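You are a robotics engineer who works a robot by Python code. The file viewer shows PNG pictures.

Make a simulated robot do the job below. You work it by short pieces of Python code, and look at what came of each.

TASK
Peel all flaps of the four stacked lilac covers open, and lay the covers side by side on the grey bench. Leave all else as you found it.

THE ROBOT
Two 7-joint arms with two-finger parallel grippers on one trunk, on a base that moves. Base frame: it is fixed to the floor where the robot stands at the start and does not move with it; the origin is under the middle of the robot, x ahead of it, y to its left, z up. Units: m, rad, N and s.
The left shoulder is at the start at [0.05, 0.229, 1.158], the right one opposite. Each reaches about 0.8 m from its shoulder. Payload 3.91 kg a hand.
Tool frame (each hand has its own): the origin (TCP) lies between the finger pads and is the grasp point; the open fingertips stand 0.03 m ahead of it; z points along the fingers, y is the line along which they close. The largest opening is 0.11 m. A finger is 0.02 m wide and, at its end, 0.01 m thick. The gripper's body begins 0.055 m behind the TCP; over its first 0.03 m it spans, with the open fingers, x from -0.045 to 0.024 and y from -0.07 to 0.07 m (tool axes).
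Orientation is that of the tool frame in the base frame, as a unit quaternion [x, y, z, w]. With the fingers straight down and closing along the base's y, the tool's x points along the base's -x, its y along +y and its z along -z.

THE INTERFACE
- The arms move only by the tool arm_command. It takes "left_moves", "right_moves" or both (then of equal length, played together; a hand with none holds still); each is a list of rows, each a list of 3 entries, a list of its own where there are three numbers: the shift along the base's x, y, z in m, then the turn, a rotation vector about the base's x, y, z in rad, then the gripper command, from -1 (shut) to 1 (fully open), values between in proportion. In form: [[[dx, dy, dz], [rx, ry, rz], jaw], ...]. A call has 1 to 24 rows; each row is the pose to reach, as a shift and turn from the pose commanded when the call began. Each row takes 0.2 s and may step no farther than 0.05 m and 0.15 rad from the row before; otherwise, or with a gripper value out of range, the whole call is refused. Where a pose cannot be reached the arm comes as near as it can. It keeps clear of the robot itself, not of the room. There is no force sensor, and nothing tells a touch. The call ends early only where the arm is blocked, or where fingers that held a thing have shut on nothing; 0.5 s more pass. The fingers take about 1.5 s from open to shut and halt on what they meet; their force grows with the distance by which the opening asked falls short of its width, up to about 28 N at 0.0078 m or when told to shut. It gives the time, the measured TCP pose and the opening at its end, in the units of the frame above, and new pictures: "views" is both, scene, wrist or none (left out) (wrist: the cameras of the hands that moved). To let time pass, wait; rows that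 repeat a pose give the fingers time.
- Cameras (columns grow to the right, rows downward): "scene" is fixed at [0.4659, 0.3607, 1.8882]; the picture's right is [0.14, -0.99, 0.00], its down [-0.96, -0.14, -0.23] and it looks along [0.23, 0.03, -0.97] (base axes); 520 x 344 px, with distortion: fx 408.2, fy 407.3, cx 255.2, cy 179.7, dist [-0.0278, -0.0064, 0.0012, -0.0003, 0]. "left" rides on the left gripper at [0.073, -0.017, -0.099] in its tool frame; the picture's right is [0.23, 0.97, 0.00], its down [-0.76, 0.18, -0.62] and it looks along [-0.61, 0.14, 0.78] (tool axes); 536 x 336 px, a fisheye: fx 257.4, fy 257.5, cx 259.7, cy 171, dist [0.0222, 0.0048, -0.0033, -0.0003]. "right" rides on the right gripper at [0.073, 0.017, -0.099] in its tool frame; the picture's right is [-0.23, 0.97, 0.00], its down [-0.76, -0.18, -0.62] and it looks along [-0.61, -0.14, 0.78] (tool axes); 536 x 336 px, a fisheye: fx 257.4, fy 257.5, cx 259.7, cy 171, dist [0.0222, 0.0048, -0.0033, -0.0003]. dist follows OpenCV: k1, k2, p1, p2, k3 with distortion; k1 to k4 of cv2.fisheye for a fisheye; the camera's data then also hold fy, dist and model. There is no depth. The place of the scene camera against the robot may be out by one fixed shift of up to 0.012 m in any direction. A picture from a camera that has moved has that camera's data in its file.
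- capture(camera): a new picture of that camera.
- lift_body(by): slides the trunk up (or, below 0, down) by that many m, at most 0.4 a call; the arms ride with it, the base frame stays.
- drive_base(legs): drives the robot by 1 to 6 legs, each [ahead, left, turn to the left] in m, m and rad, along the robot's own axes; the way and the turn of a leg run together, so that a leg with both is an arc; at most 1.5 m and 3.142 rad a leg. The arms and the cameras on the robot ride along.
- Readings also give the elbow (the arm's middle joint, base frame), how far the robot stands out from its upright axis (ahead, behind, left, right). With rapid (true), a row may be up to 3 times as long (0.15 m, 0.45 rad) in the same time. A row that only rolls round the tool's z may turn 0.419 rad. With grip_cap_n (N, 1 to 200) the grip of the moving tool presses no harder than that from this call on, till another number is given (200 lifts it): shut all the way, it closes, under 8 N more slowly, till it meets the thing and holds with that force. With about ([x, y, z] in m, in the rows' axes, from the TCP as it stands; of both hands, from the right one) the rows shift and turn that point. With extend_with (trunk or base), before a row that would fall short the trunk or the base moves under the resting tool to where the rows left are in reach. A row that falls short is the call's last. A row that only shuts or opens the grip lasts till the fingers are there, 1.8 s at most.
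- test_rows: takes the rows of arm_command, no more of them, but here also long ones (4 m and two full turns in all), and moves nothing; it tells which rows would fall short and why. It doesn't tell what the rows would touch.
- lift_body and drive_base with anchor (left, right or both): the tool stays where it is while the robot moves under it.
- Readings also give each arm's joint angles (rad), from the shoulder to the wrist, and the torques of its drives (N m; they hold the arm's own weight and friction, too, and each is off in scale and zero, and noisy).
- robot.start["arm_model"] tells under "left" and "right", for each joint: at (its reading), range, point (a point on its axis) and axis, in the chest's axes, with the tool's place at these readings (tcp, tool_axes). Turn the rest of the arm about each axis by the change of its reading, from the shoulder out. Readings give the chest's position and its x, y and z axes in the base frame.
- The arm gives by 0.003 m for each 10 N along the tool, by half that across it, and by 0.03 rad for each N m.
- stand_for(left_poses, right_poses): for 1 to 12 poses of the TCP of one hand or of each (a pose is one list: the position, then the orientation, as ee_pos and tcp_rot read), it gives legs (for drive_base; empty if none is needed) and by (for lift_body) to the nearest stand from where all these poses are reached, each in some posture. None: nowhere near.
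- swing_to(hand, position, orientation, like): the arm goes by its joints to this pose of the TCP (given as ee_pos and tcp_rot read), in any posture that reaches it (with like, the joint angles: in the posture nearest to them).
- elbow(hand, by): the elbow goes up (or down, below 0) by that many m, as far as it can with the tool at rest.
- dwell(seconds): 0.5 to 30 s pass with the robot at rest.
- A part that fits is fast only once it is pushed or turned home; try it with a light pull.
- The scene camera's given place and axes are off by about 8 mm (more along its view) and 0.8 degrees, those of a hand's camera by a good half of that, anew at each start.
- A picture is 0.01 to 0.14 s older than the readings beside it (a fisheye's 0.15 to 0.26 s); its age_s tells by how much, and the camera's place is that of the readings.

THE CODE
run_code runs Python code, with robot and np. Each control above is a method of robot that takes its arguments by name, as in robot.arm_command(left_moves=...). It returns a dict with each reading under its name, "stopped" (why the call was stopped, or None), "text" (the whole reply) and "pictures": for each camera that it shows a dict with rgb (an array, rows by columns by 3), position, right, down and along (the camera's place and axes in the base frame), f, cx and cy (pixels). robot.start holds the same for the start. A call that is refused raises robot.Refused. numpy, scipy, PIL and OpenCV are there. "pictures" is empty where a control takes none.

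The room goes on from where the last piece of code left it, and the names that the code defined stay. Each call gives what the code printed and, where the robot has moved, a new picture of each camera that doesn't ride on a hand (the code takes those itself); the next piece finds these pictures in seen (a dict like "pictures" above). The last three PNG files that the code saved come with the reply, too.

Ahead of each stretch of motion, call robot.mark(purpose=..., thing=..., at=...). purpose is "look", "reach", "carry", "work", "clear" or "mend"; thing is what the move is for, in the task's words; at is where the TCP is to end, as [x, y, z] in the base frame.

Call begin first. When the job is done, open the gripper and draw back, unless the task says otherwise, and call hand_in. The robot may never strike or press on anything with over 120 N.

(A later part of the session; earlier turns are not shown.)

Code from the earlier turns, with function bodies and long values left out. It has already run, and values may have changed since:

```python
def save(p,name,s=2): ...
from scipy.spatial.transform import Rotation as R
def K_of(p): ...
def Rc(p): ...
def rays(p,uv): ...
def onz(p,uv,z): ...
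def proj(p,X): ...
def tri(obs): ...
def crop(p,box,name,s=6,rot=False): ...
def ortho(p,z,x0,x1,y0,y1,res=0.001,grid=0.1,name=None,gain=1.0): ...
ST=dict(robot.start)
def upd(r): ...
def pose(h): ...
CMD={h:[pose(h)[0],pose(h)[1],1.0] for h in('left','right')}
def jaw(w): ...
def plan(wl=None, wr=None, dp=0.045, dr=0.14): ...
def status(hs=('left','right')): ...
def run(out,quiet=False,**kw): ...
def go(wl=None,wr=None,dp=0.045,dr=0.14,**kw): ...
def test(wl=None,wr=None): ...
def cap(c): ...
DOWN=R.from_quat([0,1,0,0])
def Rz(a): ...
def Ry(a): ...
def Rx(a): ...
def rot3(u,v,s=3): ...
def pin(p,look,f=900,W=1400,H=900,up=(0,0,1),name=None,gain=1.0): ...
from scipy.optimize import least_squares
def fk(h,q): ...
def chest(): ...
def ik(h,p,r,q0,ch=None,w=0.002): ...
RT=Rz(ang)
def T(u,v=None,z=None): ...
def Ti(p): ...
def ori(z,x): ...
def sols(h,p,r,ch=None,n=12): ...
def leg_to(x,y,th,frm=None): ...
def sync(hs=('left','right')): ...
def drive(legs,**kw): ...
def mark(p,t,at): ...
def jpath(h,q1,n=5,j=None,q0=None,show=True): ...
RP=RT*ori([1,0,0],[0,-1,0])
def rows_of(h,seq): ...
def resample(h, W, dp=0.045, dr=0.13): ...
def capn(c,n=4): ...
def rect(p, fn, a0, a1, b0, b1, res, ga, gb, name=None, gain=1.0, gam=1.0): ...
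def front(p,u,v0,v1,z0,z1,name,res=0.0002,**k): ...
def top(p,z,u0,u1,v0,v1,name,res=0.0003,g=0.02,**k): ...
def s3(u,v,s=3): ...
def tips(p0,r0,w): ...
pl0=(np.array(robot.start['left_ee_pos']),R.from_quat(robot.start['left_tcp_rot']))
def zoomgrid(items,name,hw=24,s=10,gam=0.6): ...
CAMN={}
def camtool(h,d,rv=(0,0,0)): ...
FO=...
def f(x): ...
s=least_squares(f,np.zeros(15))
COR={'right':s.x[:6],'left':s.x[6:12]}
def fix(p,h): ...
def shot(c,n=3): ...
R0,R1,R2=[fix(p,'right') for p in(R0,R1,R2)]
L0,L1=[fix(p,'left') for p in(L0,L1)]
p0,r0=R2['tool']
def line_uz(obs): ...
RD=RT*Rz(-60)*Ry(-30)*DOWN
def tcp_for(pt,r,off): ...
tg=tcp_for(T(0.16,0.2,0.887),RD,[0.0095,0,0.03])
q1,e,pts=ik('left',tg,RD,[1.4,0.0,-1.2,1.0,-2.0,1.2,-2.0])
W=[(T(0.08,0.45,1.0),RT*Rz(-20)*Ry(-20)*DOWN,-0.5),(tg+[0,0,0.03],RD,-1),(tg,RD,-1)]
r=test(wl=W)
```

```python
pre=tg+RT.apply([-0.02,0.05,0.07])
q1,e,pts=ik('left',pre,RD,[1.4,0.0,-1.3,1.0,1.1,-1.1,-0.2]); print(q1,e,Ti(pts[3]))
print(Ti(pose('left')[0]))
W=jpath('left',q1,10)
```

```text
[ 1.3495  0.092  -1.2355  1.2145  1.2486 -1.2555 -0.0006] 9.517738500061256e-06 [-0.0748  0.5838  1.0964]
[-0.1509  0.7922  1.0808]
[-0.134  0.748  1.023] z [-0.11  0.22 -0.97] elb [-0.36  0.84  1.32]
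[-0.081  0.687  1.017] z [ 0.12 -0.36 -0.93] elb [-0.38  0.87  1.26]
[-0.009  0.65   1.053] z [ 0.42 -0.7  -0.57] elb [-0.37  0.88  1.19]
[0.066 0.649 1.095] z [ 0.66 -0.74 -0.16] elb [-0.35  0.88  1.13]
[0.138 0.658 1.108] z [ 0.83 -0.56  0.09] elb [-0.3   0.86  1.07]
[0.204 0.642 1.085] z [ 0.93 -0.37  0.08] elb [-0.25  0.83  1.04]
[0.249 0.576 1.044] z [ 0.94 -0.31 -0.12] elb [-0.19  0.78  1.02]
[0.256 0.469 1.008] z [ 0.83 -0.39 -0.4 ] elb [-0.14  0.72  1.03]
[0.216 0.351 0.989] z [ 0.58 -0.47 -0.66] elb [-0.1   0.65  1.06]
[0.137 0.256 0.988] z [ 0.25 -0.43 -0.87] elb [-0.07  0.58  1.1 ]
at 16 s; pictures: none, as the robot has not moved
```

```python
def swing(h,p,r,like=None):
    kw={} if like is None else {'like':[float(v) for v in like]}
    res=upd(robot.swing_to(hand=h,position=[float(v) for v in p],orientation=r.as_quat().tolist(),**kw))
    CMD[h][0],CMD[h][1]=np.array(p),r
    if res['stopped']: print('STOPPED',res['stopped']); sync([h])
    status([h]); return res
def fkw(h):
    c,A=chest(); p,Rm,pts=fk(h,ST[h+'_joint angles']); return c+A@p
mark('reach','top lilac cover',tg)
r=swing('left',pre,RD,q1)
if not r['stopped']:
    go(wl=[(tg+[0,0,0.02],RD,-0.7,0.02),(tg,RD,-1,0.01)])
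    L2=shot('left'); R3=shot('right')
    print(Ti(fkw('left')),Ti(L2['tool'][0]),Ti(pose('left')[0]),Ti(tg))
    print(Ti(fkw('right')),Ti(R3['tool'][0]),Ti(pose('right')[0]))
    crop(L2,(0,0,536,336),'a.png',3,True)
    front(R3,0.16,0.14,0.30,0.85,0.93,'b.png',res=0.00016,gam=0.7)
    top(L2,0.877,-0.05,0.3,0.05,0.35,'c.png')
```

```text
left pos [0.6364 0.2884 0.9876] err [ 0.0014 -0.0012 -0.0001] rerr [0.003 0.003 0.003] w 0.1099 
   q [1.335, 0.084, -1.206, 1.21, 1.227, -1.278, -0.007] tau [17.69, -1.05, 5.51, 1.73, 0.04, 0.29, -0.07] elb [0.4795, 0.6453, 1.0939]
t 21.0 base [0.0938, 0.473, -0.169] chest [0.0947, 0.4753, 1.1577]
left pos [0.6474 0.2378 0.9184] err [0.0016 0.001  0.0007] rerr [0.001 0.002 0.   ] w 0.0 
   q [1.264, -0.122, -1.243, 0.867, 1.175, -1.121, -0.141] tau [17.62, -2.47, 4.65, 2.47, 0.09, 0.45, -0.05] elb [0.463, 0.5863, 1.0723]
t 22.7 base [0.0938, 0.473, -0.169] chest [0.0947, 0.4755, 1.1577]
[0.158  0.2084 0.9178] [0.157  0.2086 0.9168] [0.158  0.2071 0.9184] [0.1566 0.2059 0.9177]
[-0.0104  0.1965  0.903 ] [-0.0103  0.1968  0.9017] [-0.0104  0.1968  0.9015]
at 23 s; pictures: scene, a.png, b.png, c.png
```

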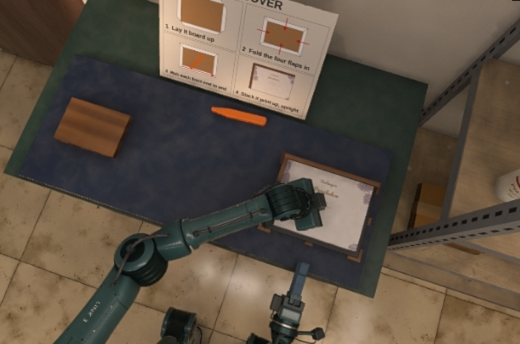

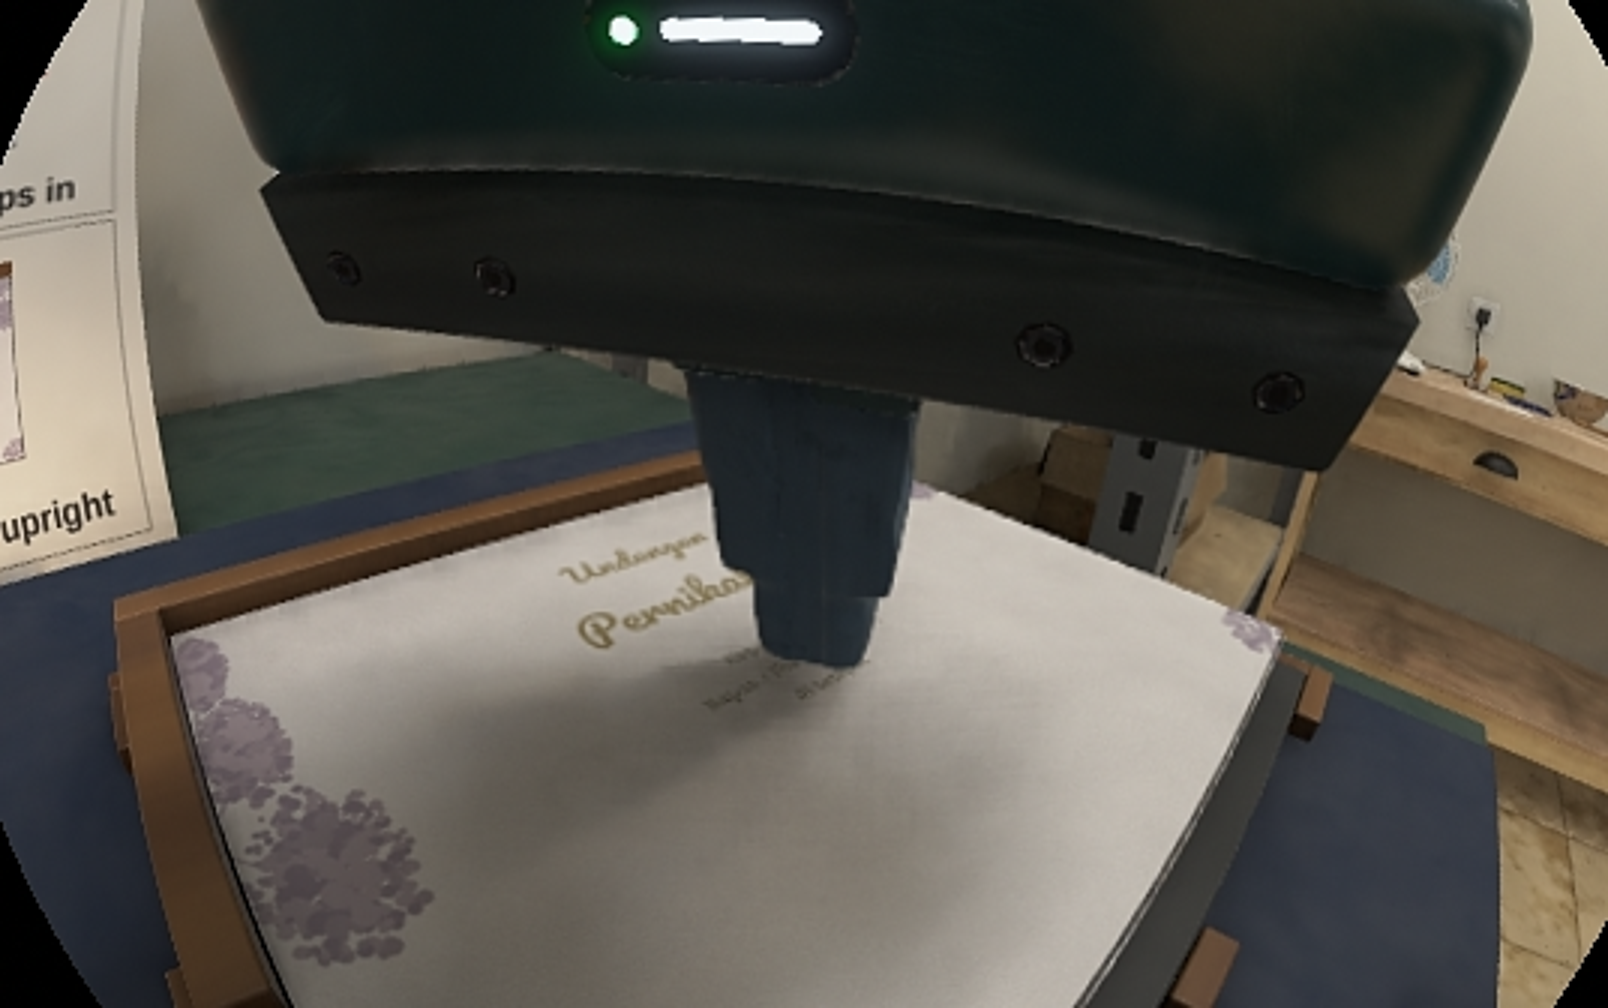

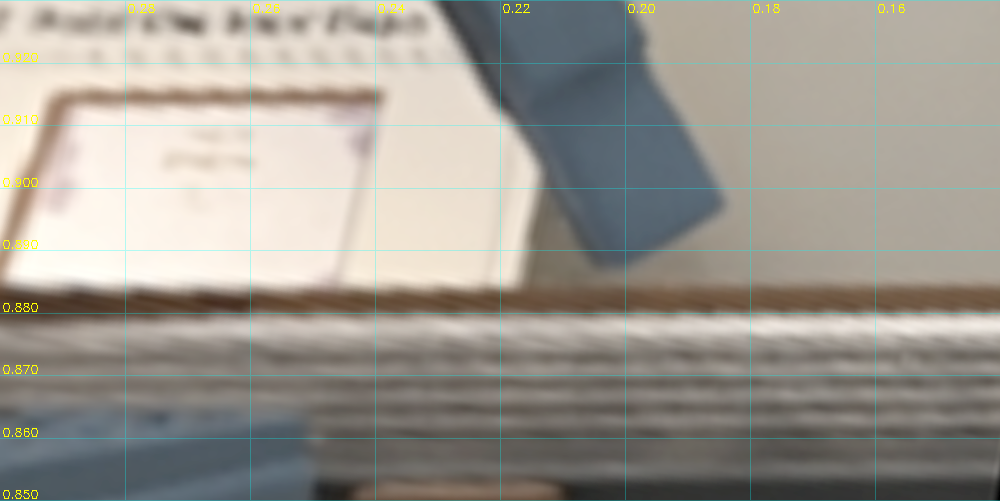

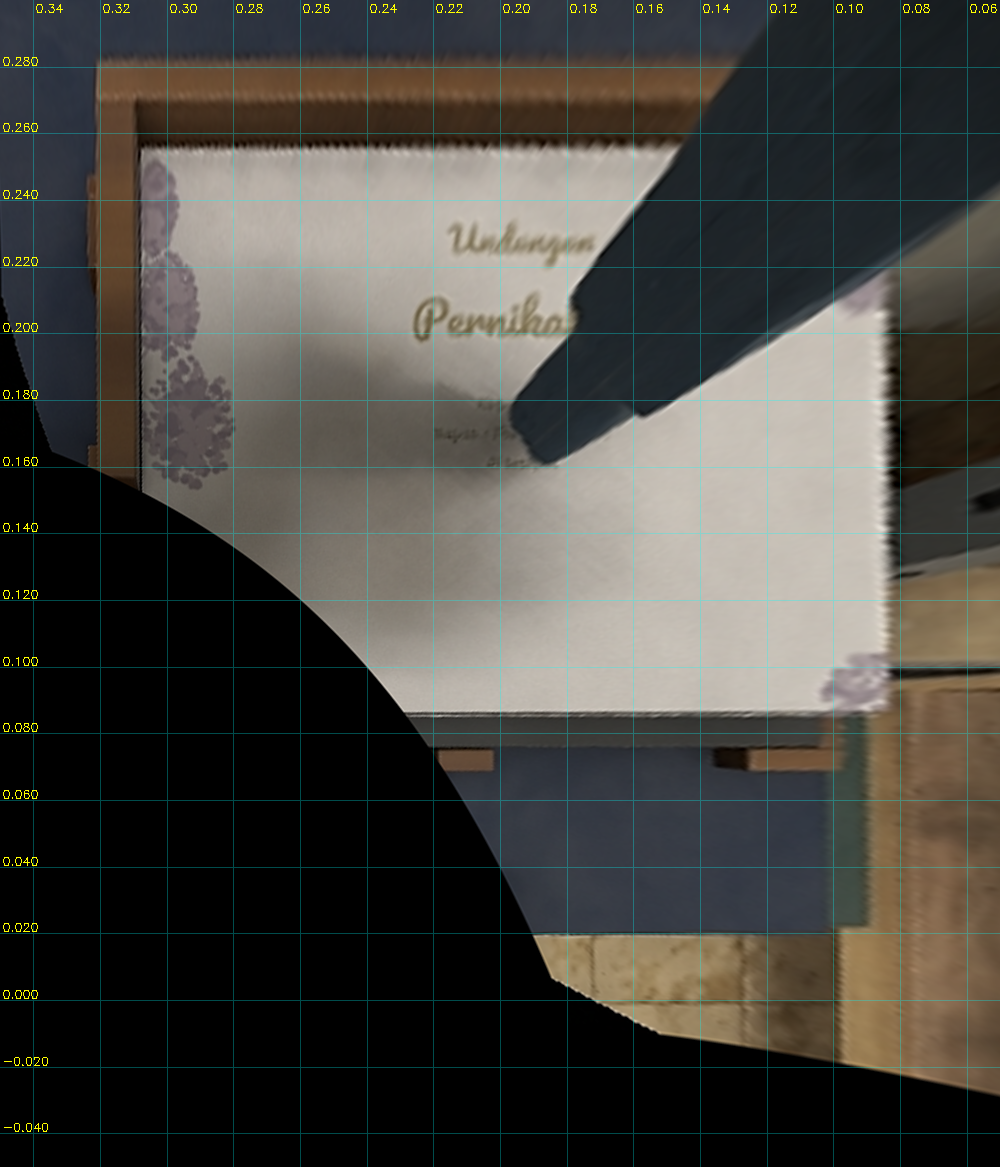

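```python
def jac(h,q=None,off=(0,0,0.03)):
    q=np.array(ST[h+'_joint angles']) if q is None else q; c,A=chest()
    def pt(q): p,Rm,_=fk(h,q); return A@(p+Rm@np.array(off))
    return np.array([(pt(q+1e-4*e)-pt(q-1e-4*e))/2e-4 for e in np.eye(7)])
def tau(h): return np.array(ST[h+'_joint torques'])
SIG=np.array([.5,.5,.3,.3,.08,.08,.08])
def force(h,t0):
    J=jac(h); return RT.inv().apply(-np.linalg.lstsq(J/SIG[:,None],(tau(h)-t0)/SIG,rcond=None)[0])
RD=RT*Rz(-42)*Ry(-45)*DOWN
def dtip(u,z,v=0.197): return tcp_for(T(u,v,z),RD,[0.0095,0,0.03])
wl=[(dtip(0.222,0.885),RD,-1),(dtip(0.222,0.880),RD,-1,0.003)]
wr=[(T(-0.03,0.194,0.89),RP,jaw(0.03)),(T(-0.036,0.194,0.878),RP,jaw(0.025))]
test(wl,wr)
mark('reach','top lilac cover',dtip(0.222,0.876))
go(wl,wr)
t0=tau('left')
for z in(0.877,0.8755):
    go(wl=[(dtip(0.222,z),RD,-1)],quiet=True)
    print(z,force('left',t0),Ti(pose('left')[0])-Ti(CMD['left'][0]),Ti(fkw('left'))-Ti(CMD['left'][0]),tau('left'))
R3=shot('right'); front(R3,0.222,0.14,0.30,0.85,0.93,'b.png',res=0.00016,gam=0.7)
L2=shot('left'); crop(L2,(0,0,536,336),'a.png',2,True)
```

```text
every row is in reach
left pos [0.701  0.2282 0.9085] err [0.0013 0.0002 0.0006] rerr [0.004 0.003 0.001] w 0.0 
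   q [1.197, -0.126, -1.239, 0.822, 0.904, -0.806, 0.204] tau [17.63, -2.63, 4.29, 3.35, -0.14, 0.49, -0.06] elb [0.4541, 0.5877, 1.05]
right pos [0.4544 0.2595 0.8765] err [ 0.0003  0.0004 -0.0015] rerr [ 0.002 -0.     0.003] w 0.0249 
   q [0.391, 0.796, -1.454, 2.14, -1.121, -1.4, 0.171] tau [8.01, 2.23, 2.93, 3.24, -1.03, -0.18, 0.08] elb [0.1568, 0.0187, 0.9454]
t 24.1 base [0.0939, 0.473, -0.169] chest [0.0947, 0.4754, 1.1577]
0.877 [-1.135   0.6842  2.5293] [ 0.0006 -0.0008  0.0018] [ 0.0001 -0.0016  0.003 ] [16.19 -1.69  3.66  2.96 -0.13  0.32  0.02]
0.8755 [-2.5069 -0.007   4.6627] [ 0.0006 -0.0006  0.0031] [ 0.0005 -0.0004  0.0042] [15.   -0.55  3.47  1.87 -0.32  0.01 -0.02]
at 25 s; pictures: scene, b.png, a.png
```

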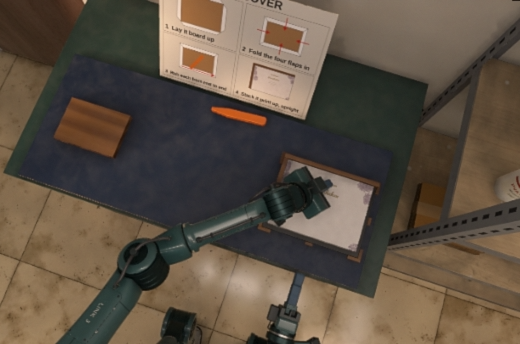

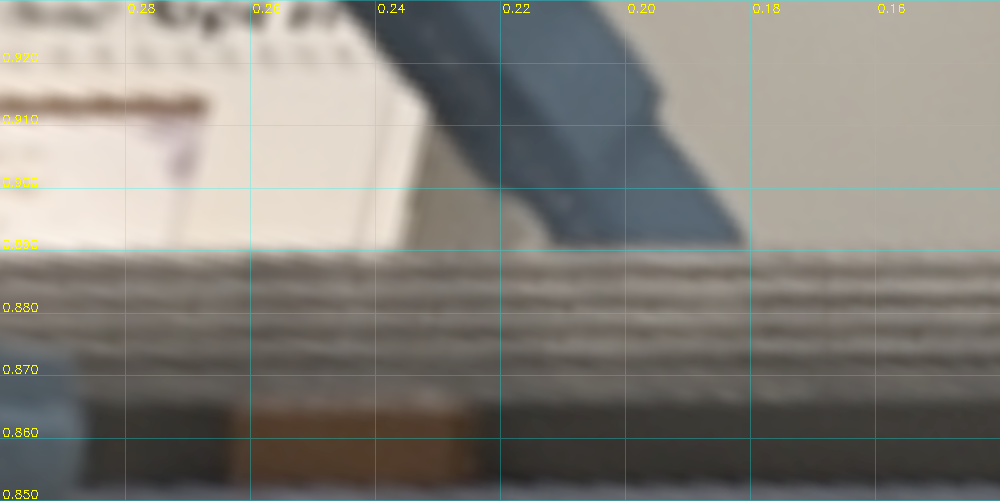

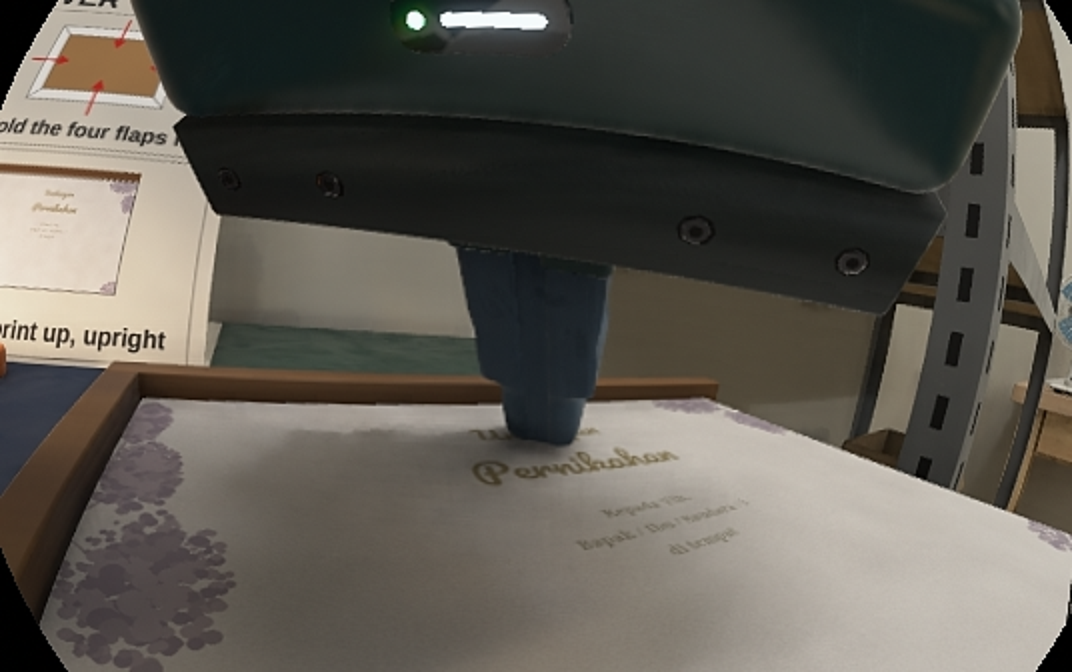

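```python
mark('work','top lilac cover',dtip(0.10,0.876))
go(wl=[(dtip(0.172,0.876,0.196),RD,-1,0.01)],quiet=True)
print(force('left',t0),Ti(pose('left')[0])-Ti(CMD['left'][0]),Ti(fkw('left'))-Ti(CMD['left'][0]),tau('left'))
R3=shot('right'); pin(R3,T(0.06,0.21,0.87),f=700,W=1100,H=600,name='b.png',gain=1.3)
L2=shot('left'); crop(L2,(0,0,536,336),'a.png',2,True)
top(shot('scene'),0.877,-0.1,0.32,-0.02,0.4,'c.png',res=0.0006,gam=0.7)
```

```text
[0.7992 0.0037 3.5804] [0.0002 0.0011 0.0032] [0.0007 0.0016 0.0028] [14.1  -2.36  4.06  2.45  0.24 -0.04 -0.05]
at 27 s; pictures: scene, b.png, a.png, c.png
```

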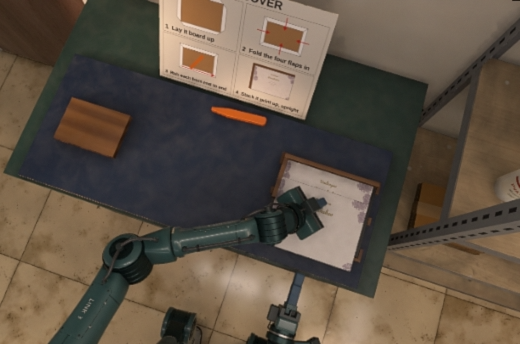

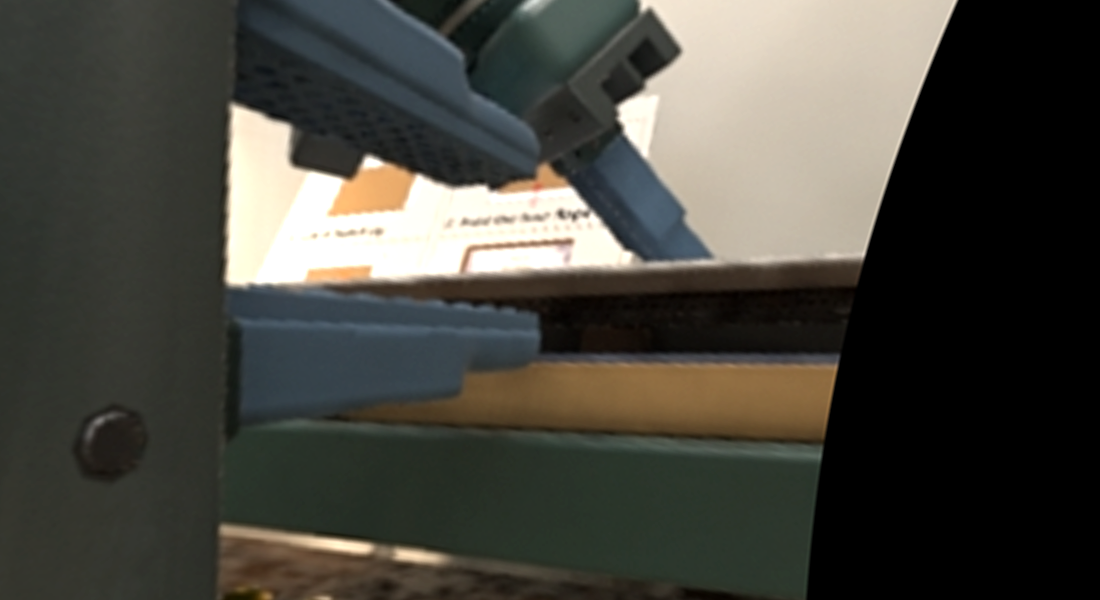

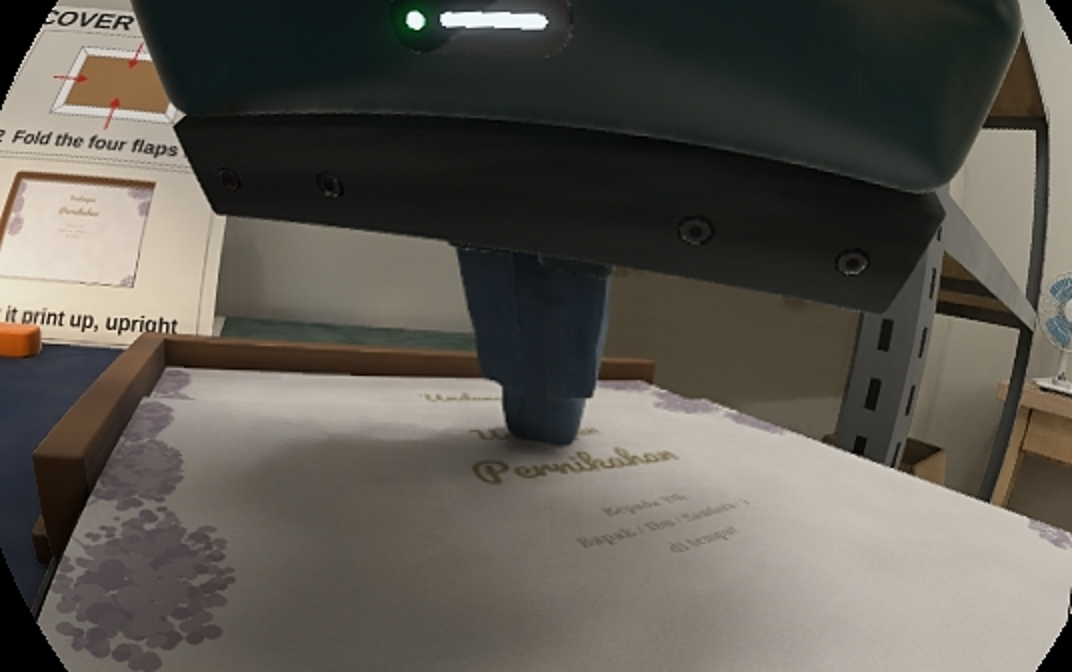

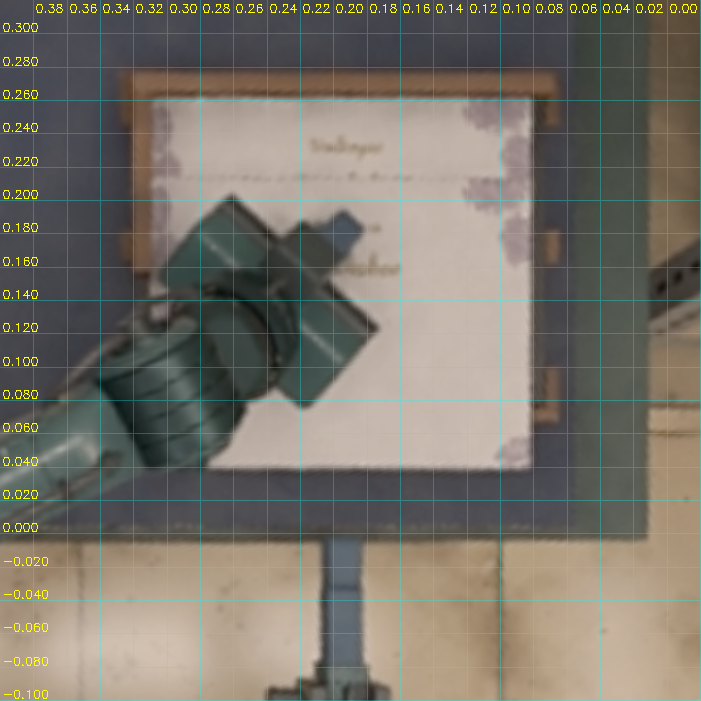

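```python
go(wl=[(dtip(0.098,0.876,0.196),RD,-1,0.015)],wr=[(T(-0.036,0.194,0.877),RP,jaw(0.02))])
mark('reach','top lilac cover',T(-0.036,0.194,0.8765))
go(wr=[(None,None,-1)])
R3=shot('right'); pin(R3,T(0.0,0.21,0.87),f=600,W=1200,H=700,name='b.png',gain=1.5)
top(R3,0.873,-0.06,0.1,0.1,0.32,'a.png',res=0.0002,gam=0.5)
```

```text
left pos [0.578  0.2487 0.906 ] err [ 0.0005 -0.0002  0.0021] rerr [-0.002 -0.007  0.003] w 0.0 
   q [1.075, 0.086, -1.347, 1.497, 0.586, -1.045, 0.689] tau [11.77, -2.79, 3.61, 2.48, 0.28, -0.08, 0.02] elb [0.4548, 0.6531, 1.0149]
right pos [0.4525 0.2604 0.8764] err [-0.0016  0.0013 -0.0006] rerr [ 0.001 -0.001  0.002] w 0.0191 
   q [0.387, 0.796, -1.456, 2.14, -1.126, -1.4, 0.173] tau [8.01, 2.76, 2.88, 3.32, -0.95, -0.17, 0.05] elb [0.1568, 0.0187, 0.9454]
t 28.1 base [0.0938, 0.473, -0.169] chest [0.0945, 0.4751, 1.1578]
right pos [0.452  0.2584 0.8773] err [-0.0021 -0.0007  0.0003] rerr [-0.001  0.001  0.002] w 0.0024 
   q [0.387, 0.799, -1.454, 2.14, -1.126, -1.4, 0.175] tau [8.13, 2.75, 2.83, 3.27, -1.02, -0.15, 0.09] elb [0.1559, 0.0223, 0.9439]
t 28.6 base [0.0938, 0.473, -0.169] chest [0.0945, 0.4751, 1.1578]
at 29 s; pictures: scene, b.png, a.png
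```

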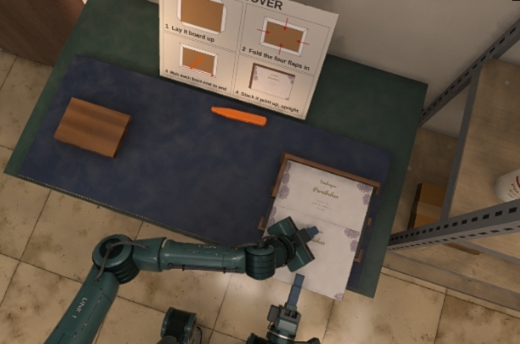

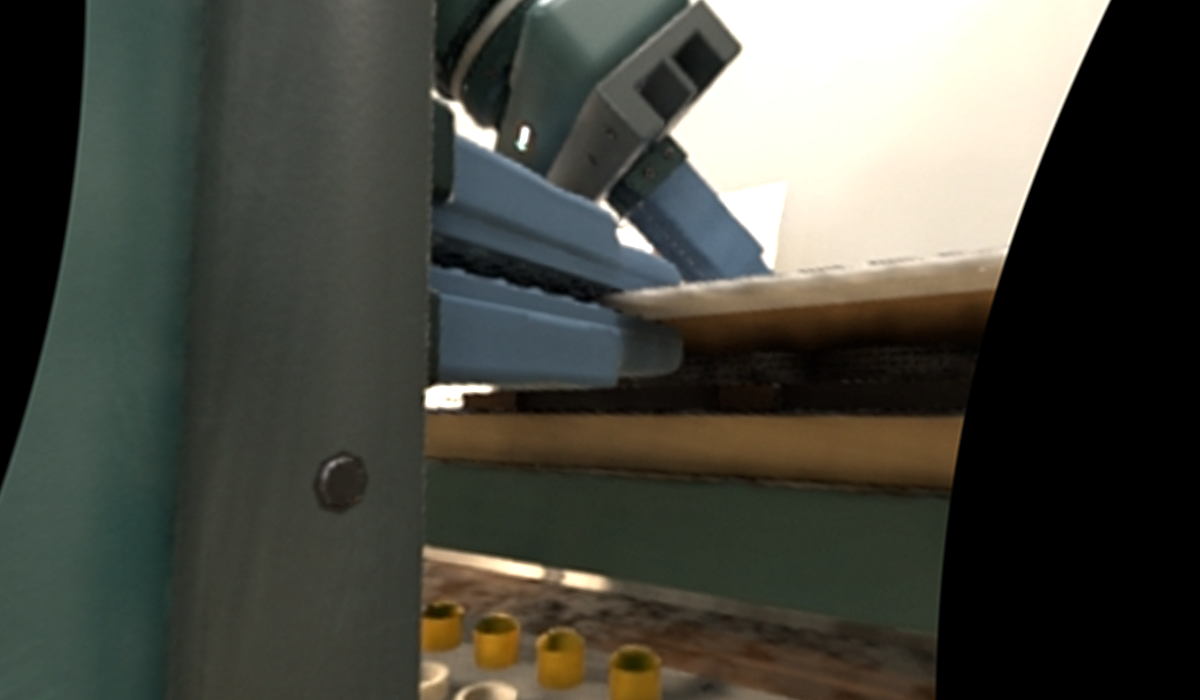

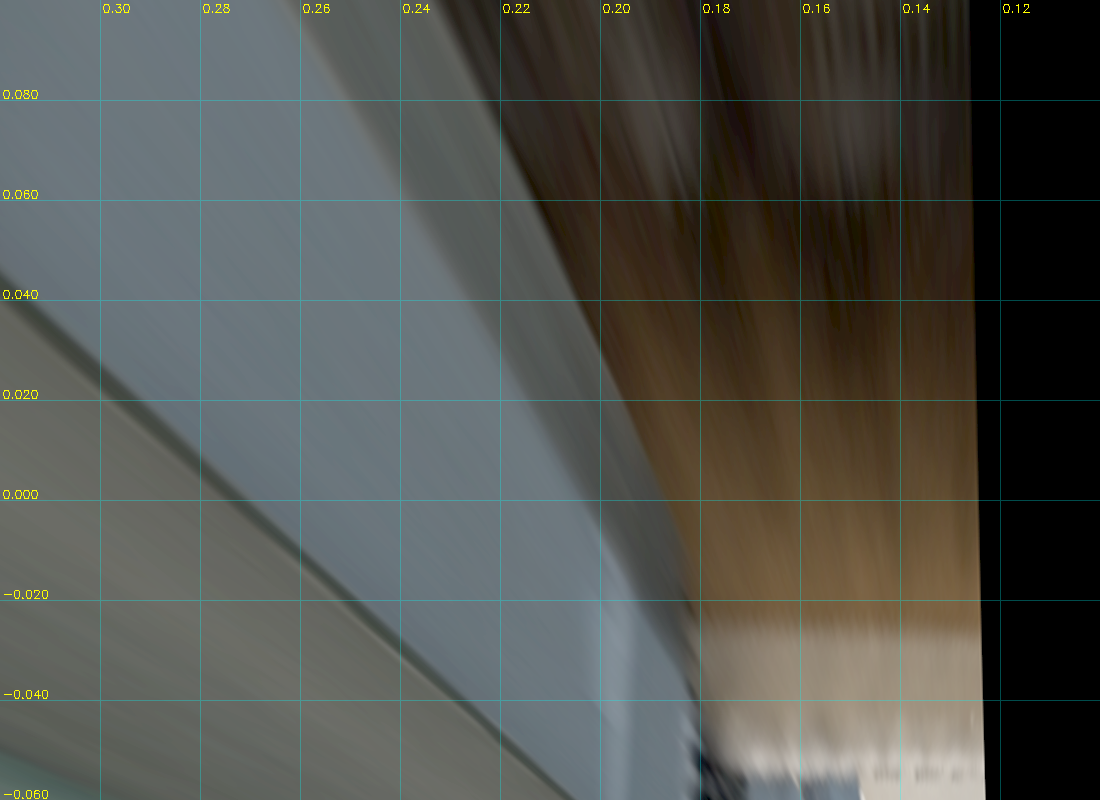

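```python
def roll(a,yaw=0): return RT*Rz(yaw)*Rx(-a)*RT.inv()*RP   # a=90: camera on top
print(RT.inv().apply(roll(90).apply([1,0,0])))
RLD=RT*Rz(-30)*Ry(-15)*DOWN
wl=[(dtip(0.098,0.90,0.21),RD,-1),(T(0.09,0.38,1.0),RD,-1),(T(0.1,0.55,1.03),RLD,-1),(T(0.1,0.62,1.03),RLD,-1),(T(0.1,0.66,1.03),RLD,-1),(None,None,None),(None,None,None)]
wr=[(None,None,None),(T(-0.036,0.194,0.895),roll(0),-1),(T(-0.01,0.22,0.98),roll(25),-1),(T(0.01,0.29,1.025),roll(75),-1),(T(0.01,0.37,1.015),roll(125),-1),(T(-0.01,0.44,0.96),roll(170),-1),(T(-0.036,0.48,0.87),roll(180),-1)]
test(wl,wr)
q=np.array(ST['right_joint angles'])
for w in wr[1:]:
    q,e,pts=ik('right',w[0],w[1],q); print(q.round(2),round(e,4),Ti(pts[3]).round(2))
```

```text
[ 0. -0.  1.]
every row is in reach
[ 0.4   0.81 -1.44  2.2  -1.09 -1.41  0.12] 0.0 [-0.28 -0.1   0.95]
[ 0.64  0.74 -1.42  2.35 -0.83 -1.52 -0.54] 0.0 [-0.23 -0.08  0.96]
[ 0.97  0.47 -1.56  2.26 -0.61 -1.76 -1.44] 0.0 [-0.14 -0.01  1.  ]
[ 1.19  0.17 -1.77  2.04 -0.44 -1.93 -2.13] 0.0 [-0.09  0.08  1.04]
[ 1.16 -0.1  -1.93  1.76 -0.37 -1.98 -2.74] 0.0 [-0.1   0.17  1.03]
[ 0.98 -0.28 -2.09  1.42 -0.4  -1.93 -2.75] 0.0 [-0.14  0.22  0.99]
at 29 s; pictures: scene
```

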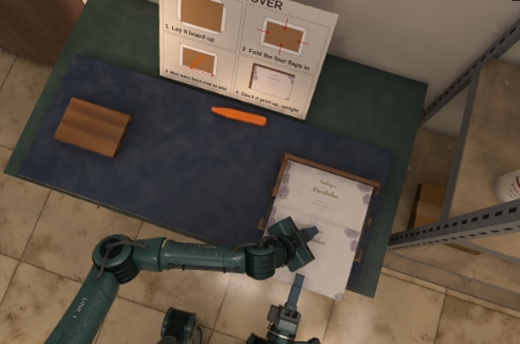

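```python
RLV=RT*Rz(-50)*Ry(-5)*DOWN
wl[-1]=(T(0.08,0.58,1.0),RLV,0); wl.append((T(0.08,0.575,0.99),RLV,0.3))
wr.append((T(-0.036,0.48,0.859),roll(180),-1,0.006))
mark('carry','top lilac cover',T(-0.036,0.48,0.859))
go(wl,wr)
R4=shot('right'); L4=shot('left')
pin(R4,T(0.03,0.5,0.86),f=700,W=1400,H=700,name='a.png',gain=1.2)
crop(L4,(0,0,536,336),'b.png',3,True)
top(L4,0.858,-0.08,0.18,0.33,0.63,'c.png',res=0.00025)
```

```text
left pos [0.6373 0.6145 0.9903] err [0.0018 0.0008 0.0003] rerr [ 0.001  0.001 -0.003] w 0.0713 
   q [1.347, 0.784, -1.185, 1.614, 1.426, -1.714, -0.096] tau [14.88, 1.7, 6.14, 0.81, -0.02, 0.1, 0.0] elb [0.4441, 0.8574, 1.1121]
right pos [0.5033 0.5405 0.8576] err [-0.0013 -0.0002 -0.0014] rerr [ 0.002  0.004 -0.001] w 0.0023 
   q [0.876, -0.241, -2.018, 1.382, -0.545, -1.871, -2.81] tau [13.72, -4.05, 4.1, 2.04, -0.99, -0.36, 0.09] elb [0.3392, 0.2934, 0.959]
t 36.5 base [0.0938, 0.473, -0.169] chest [0.0944, 0.4743, 1.1583]
at 36 s; pictures: scene, a.png, b.png, c.png
```

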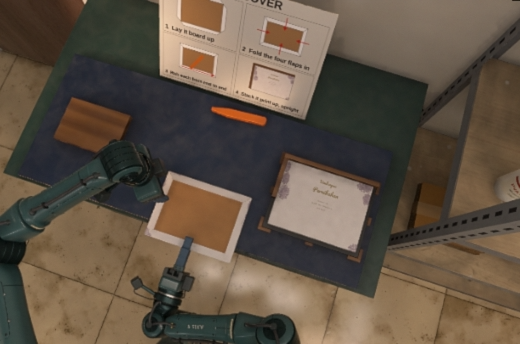

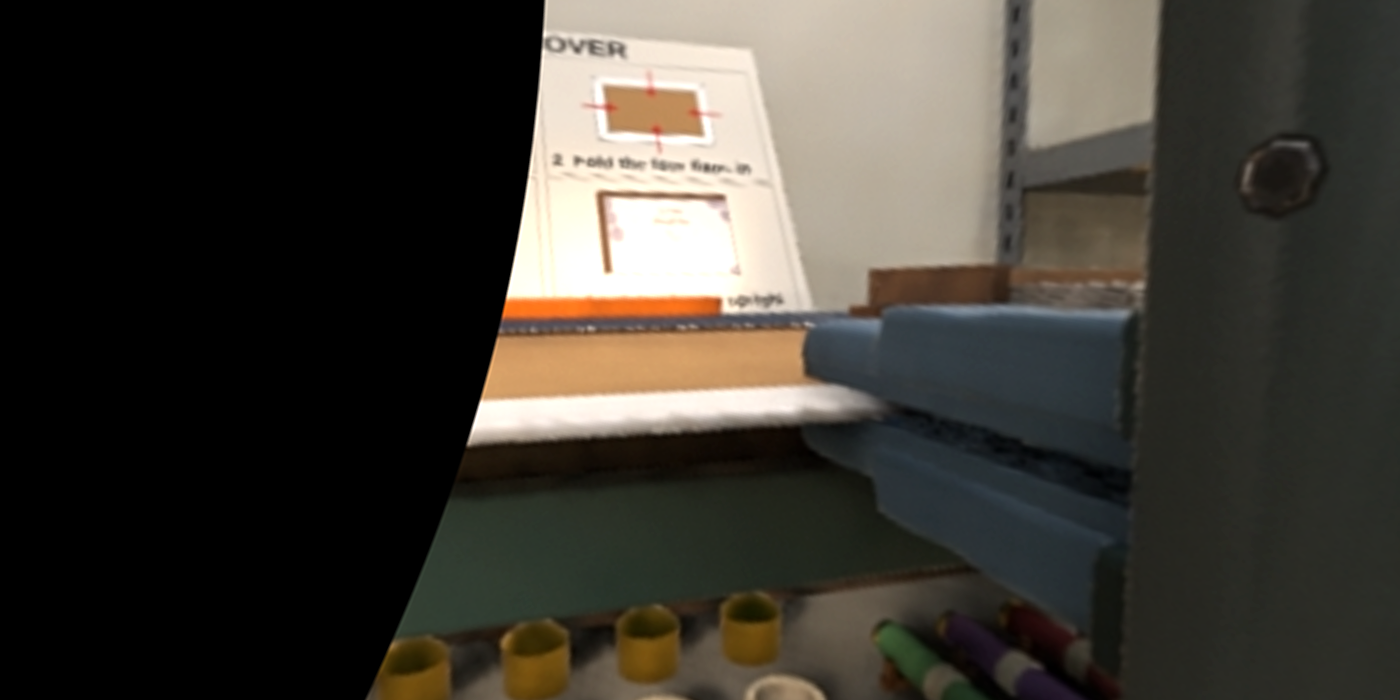

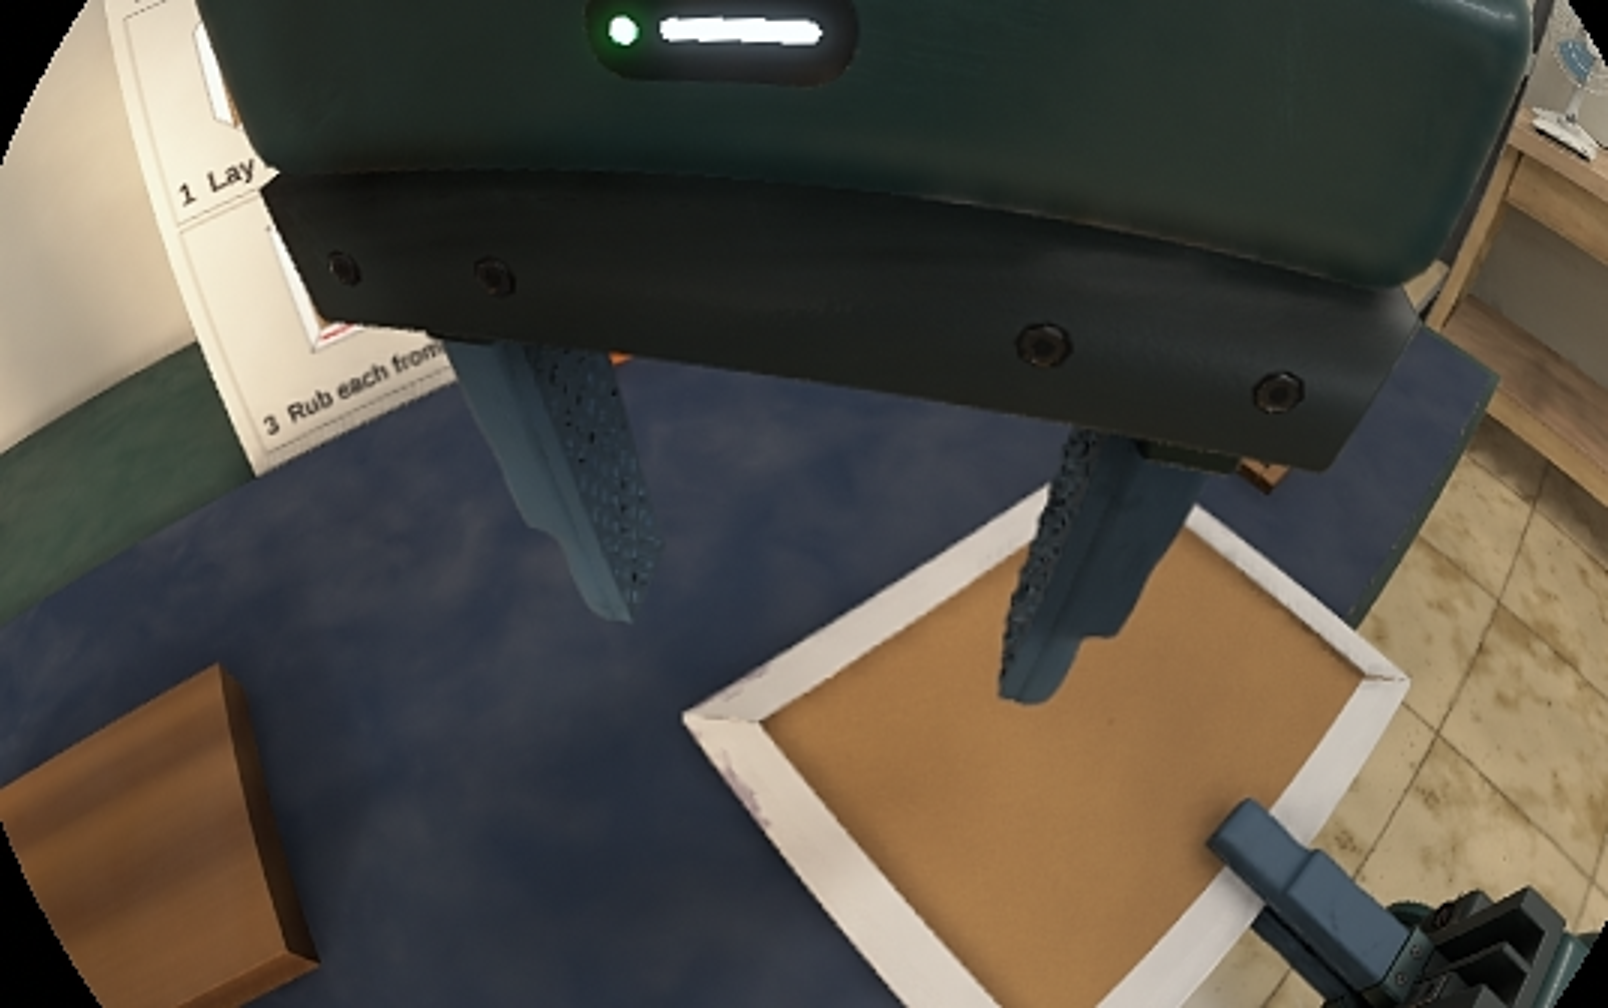

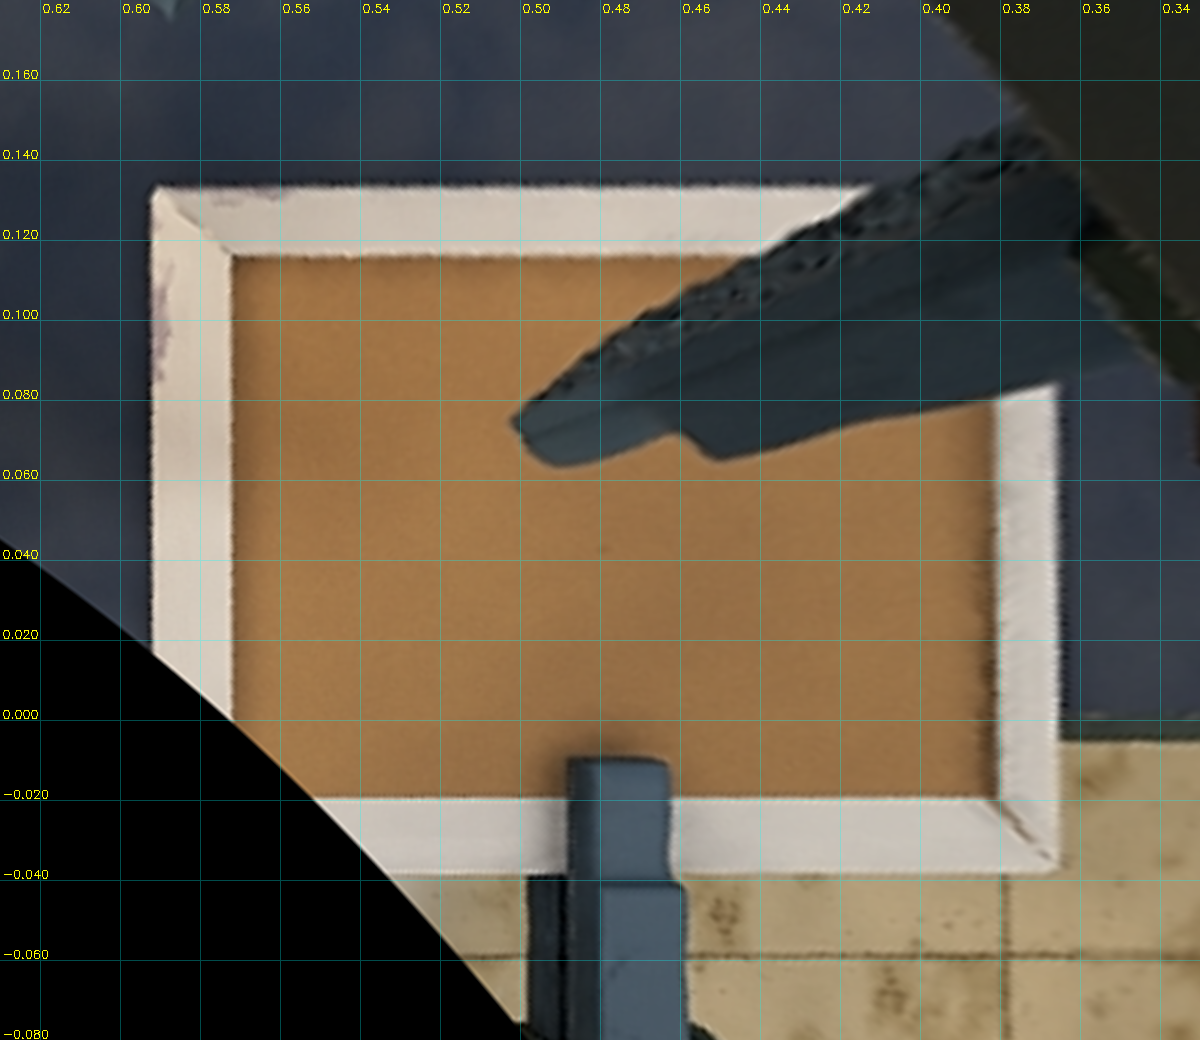

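```python
L5=shot('left',8); R5=shot('right',8)
print(Ti(L5['position']),Ti(R5['position']))
pin(L5,T(0.02,0.385,0.858),f=3000,W=1400,H=800,name='a.png')
pin(L5,T(0.1,0.55,0.858),f=2200,W=1400,H=800,name='b.png')
front(R5,0.116,0.36,0.58,0.83,0.89,'c.png',res=0.00016)
```

```text
[0.0143 0.6258 1.0863] [-0.1319  0.5469  0.8756]
at 36 s; pictures: a.png, b.png, c.png
```

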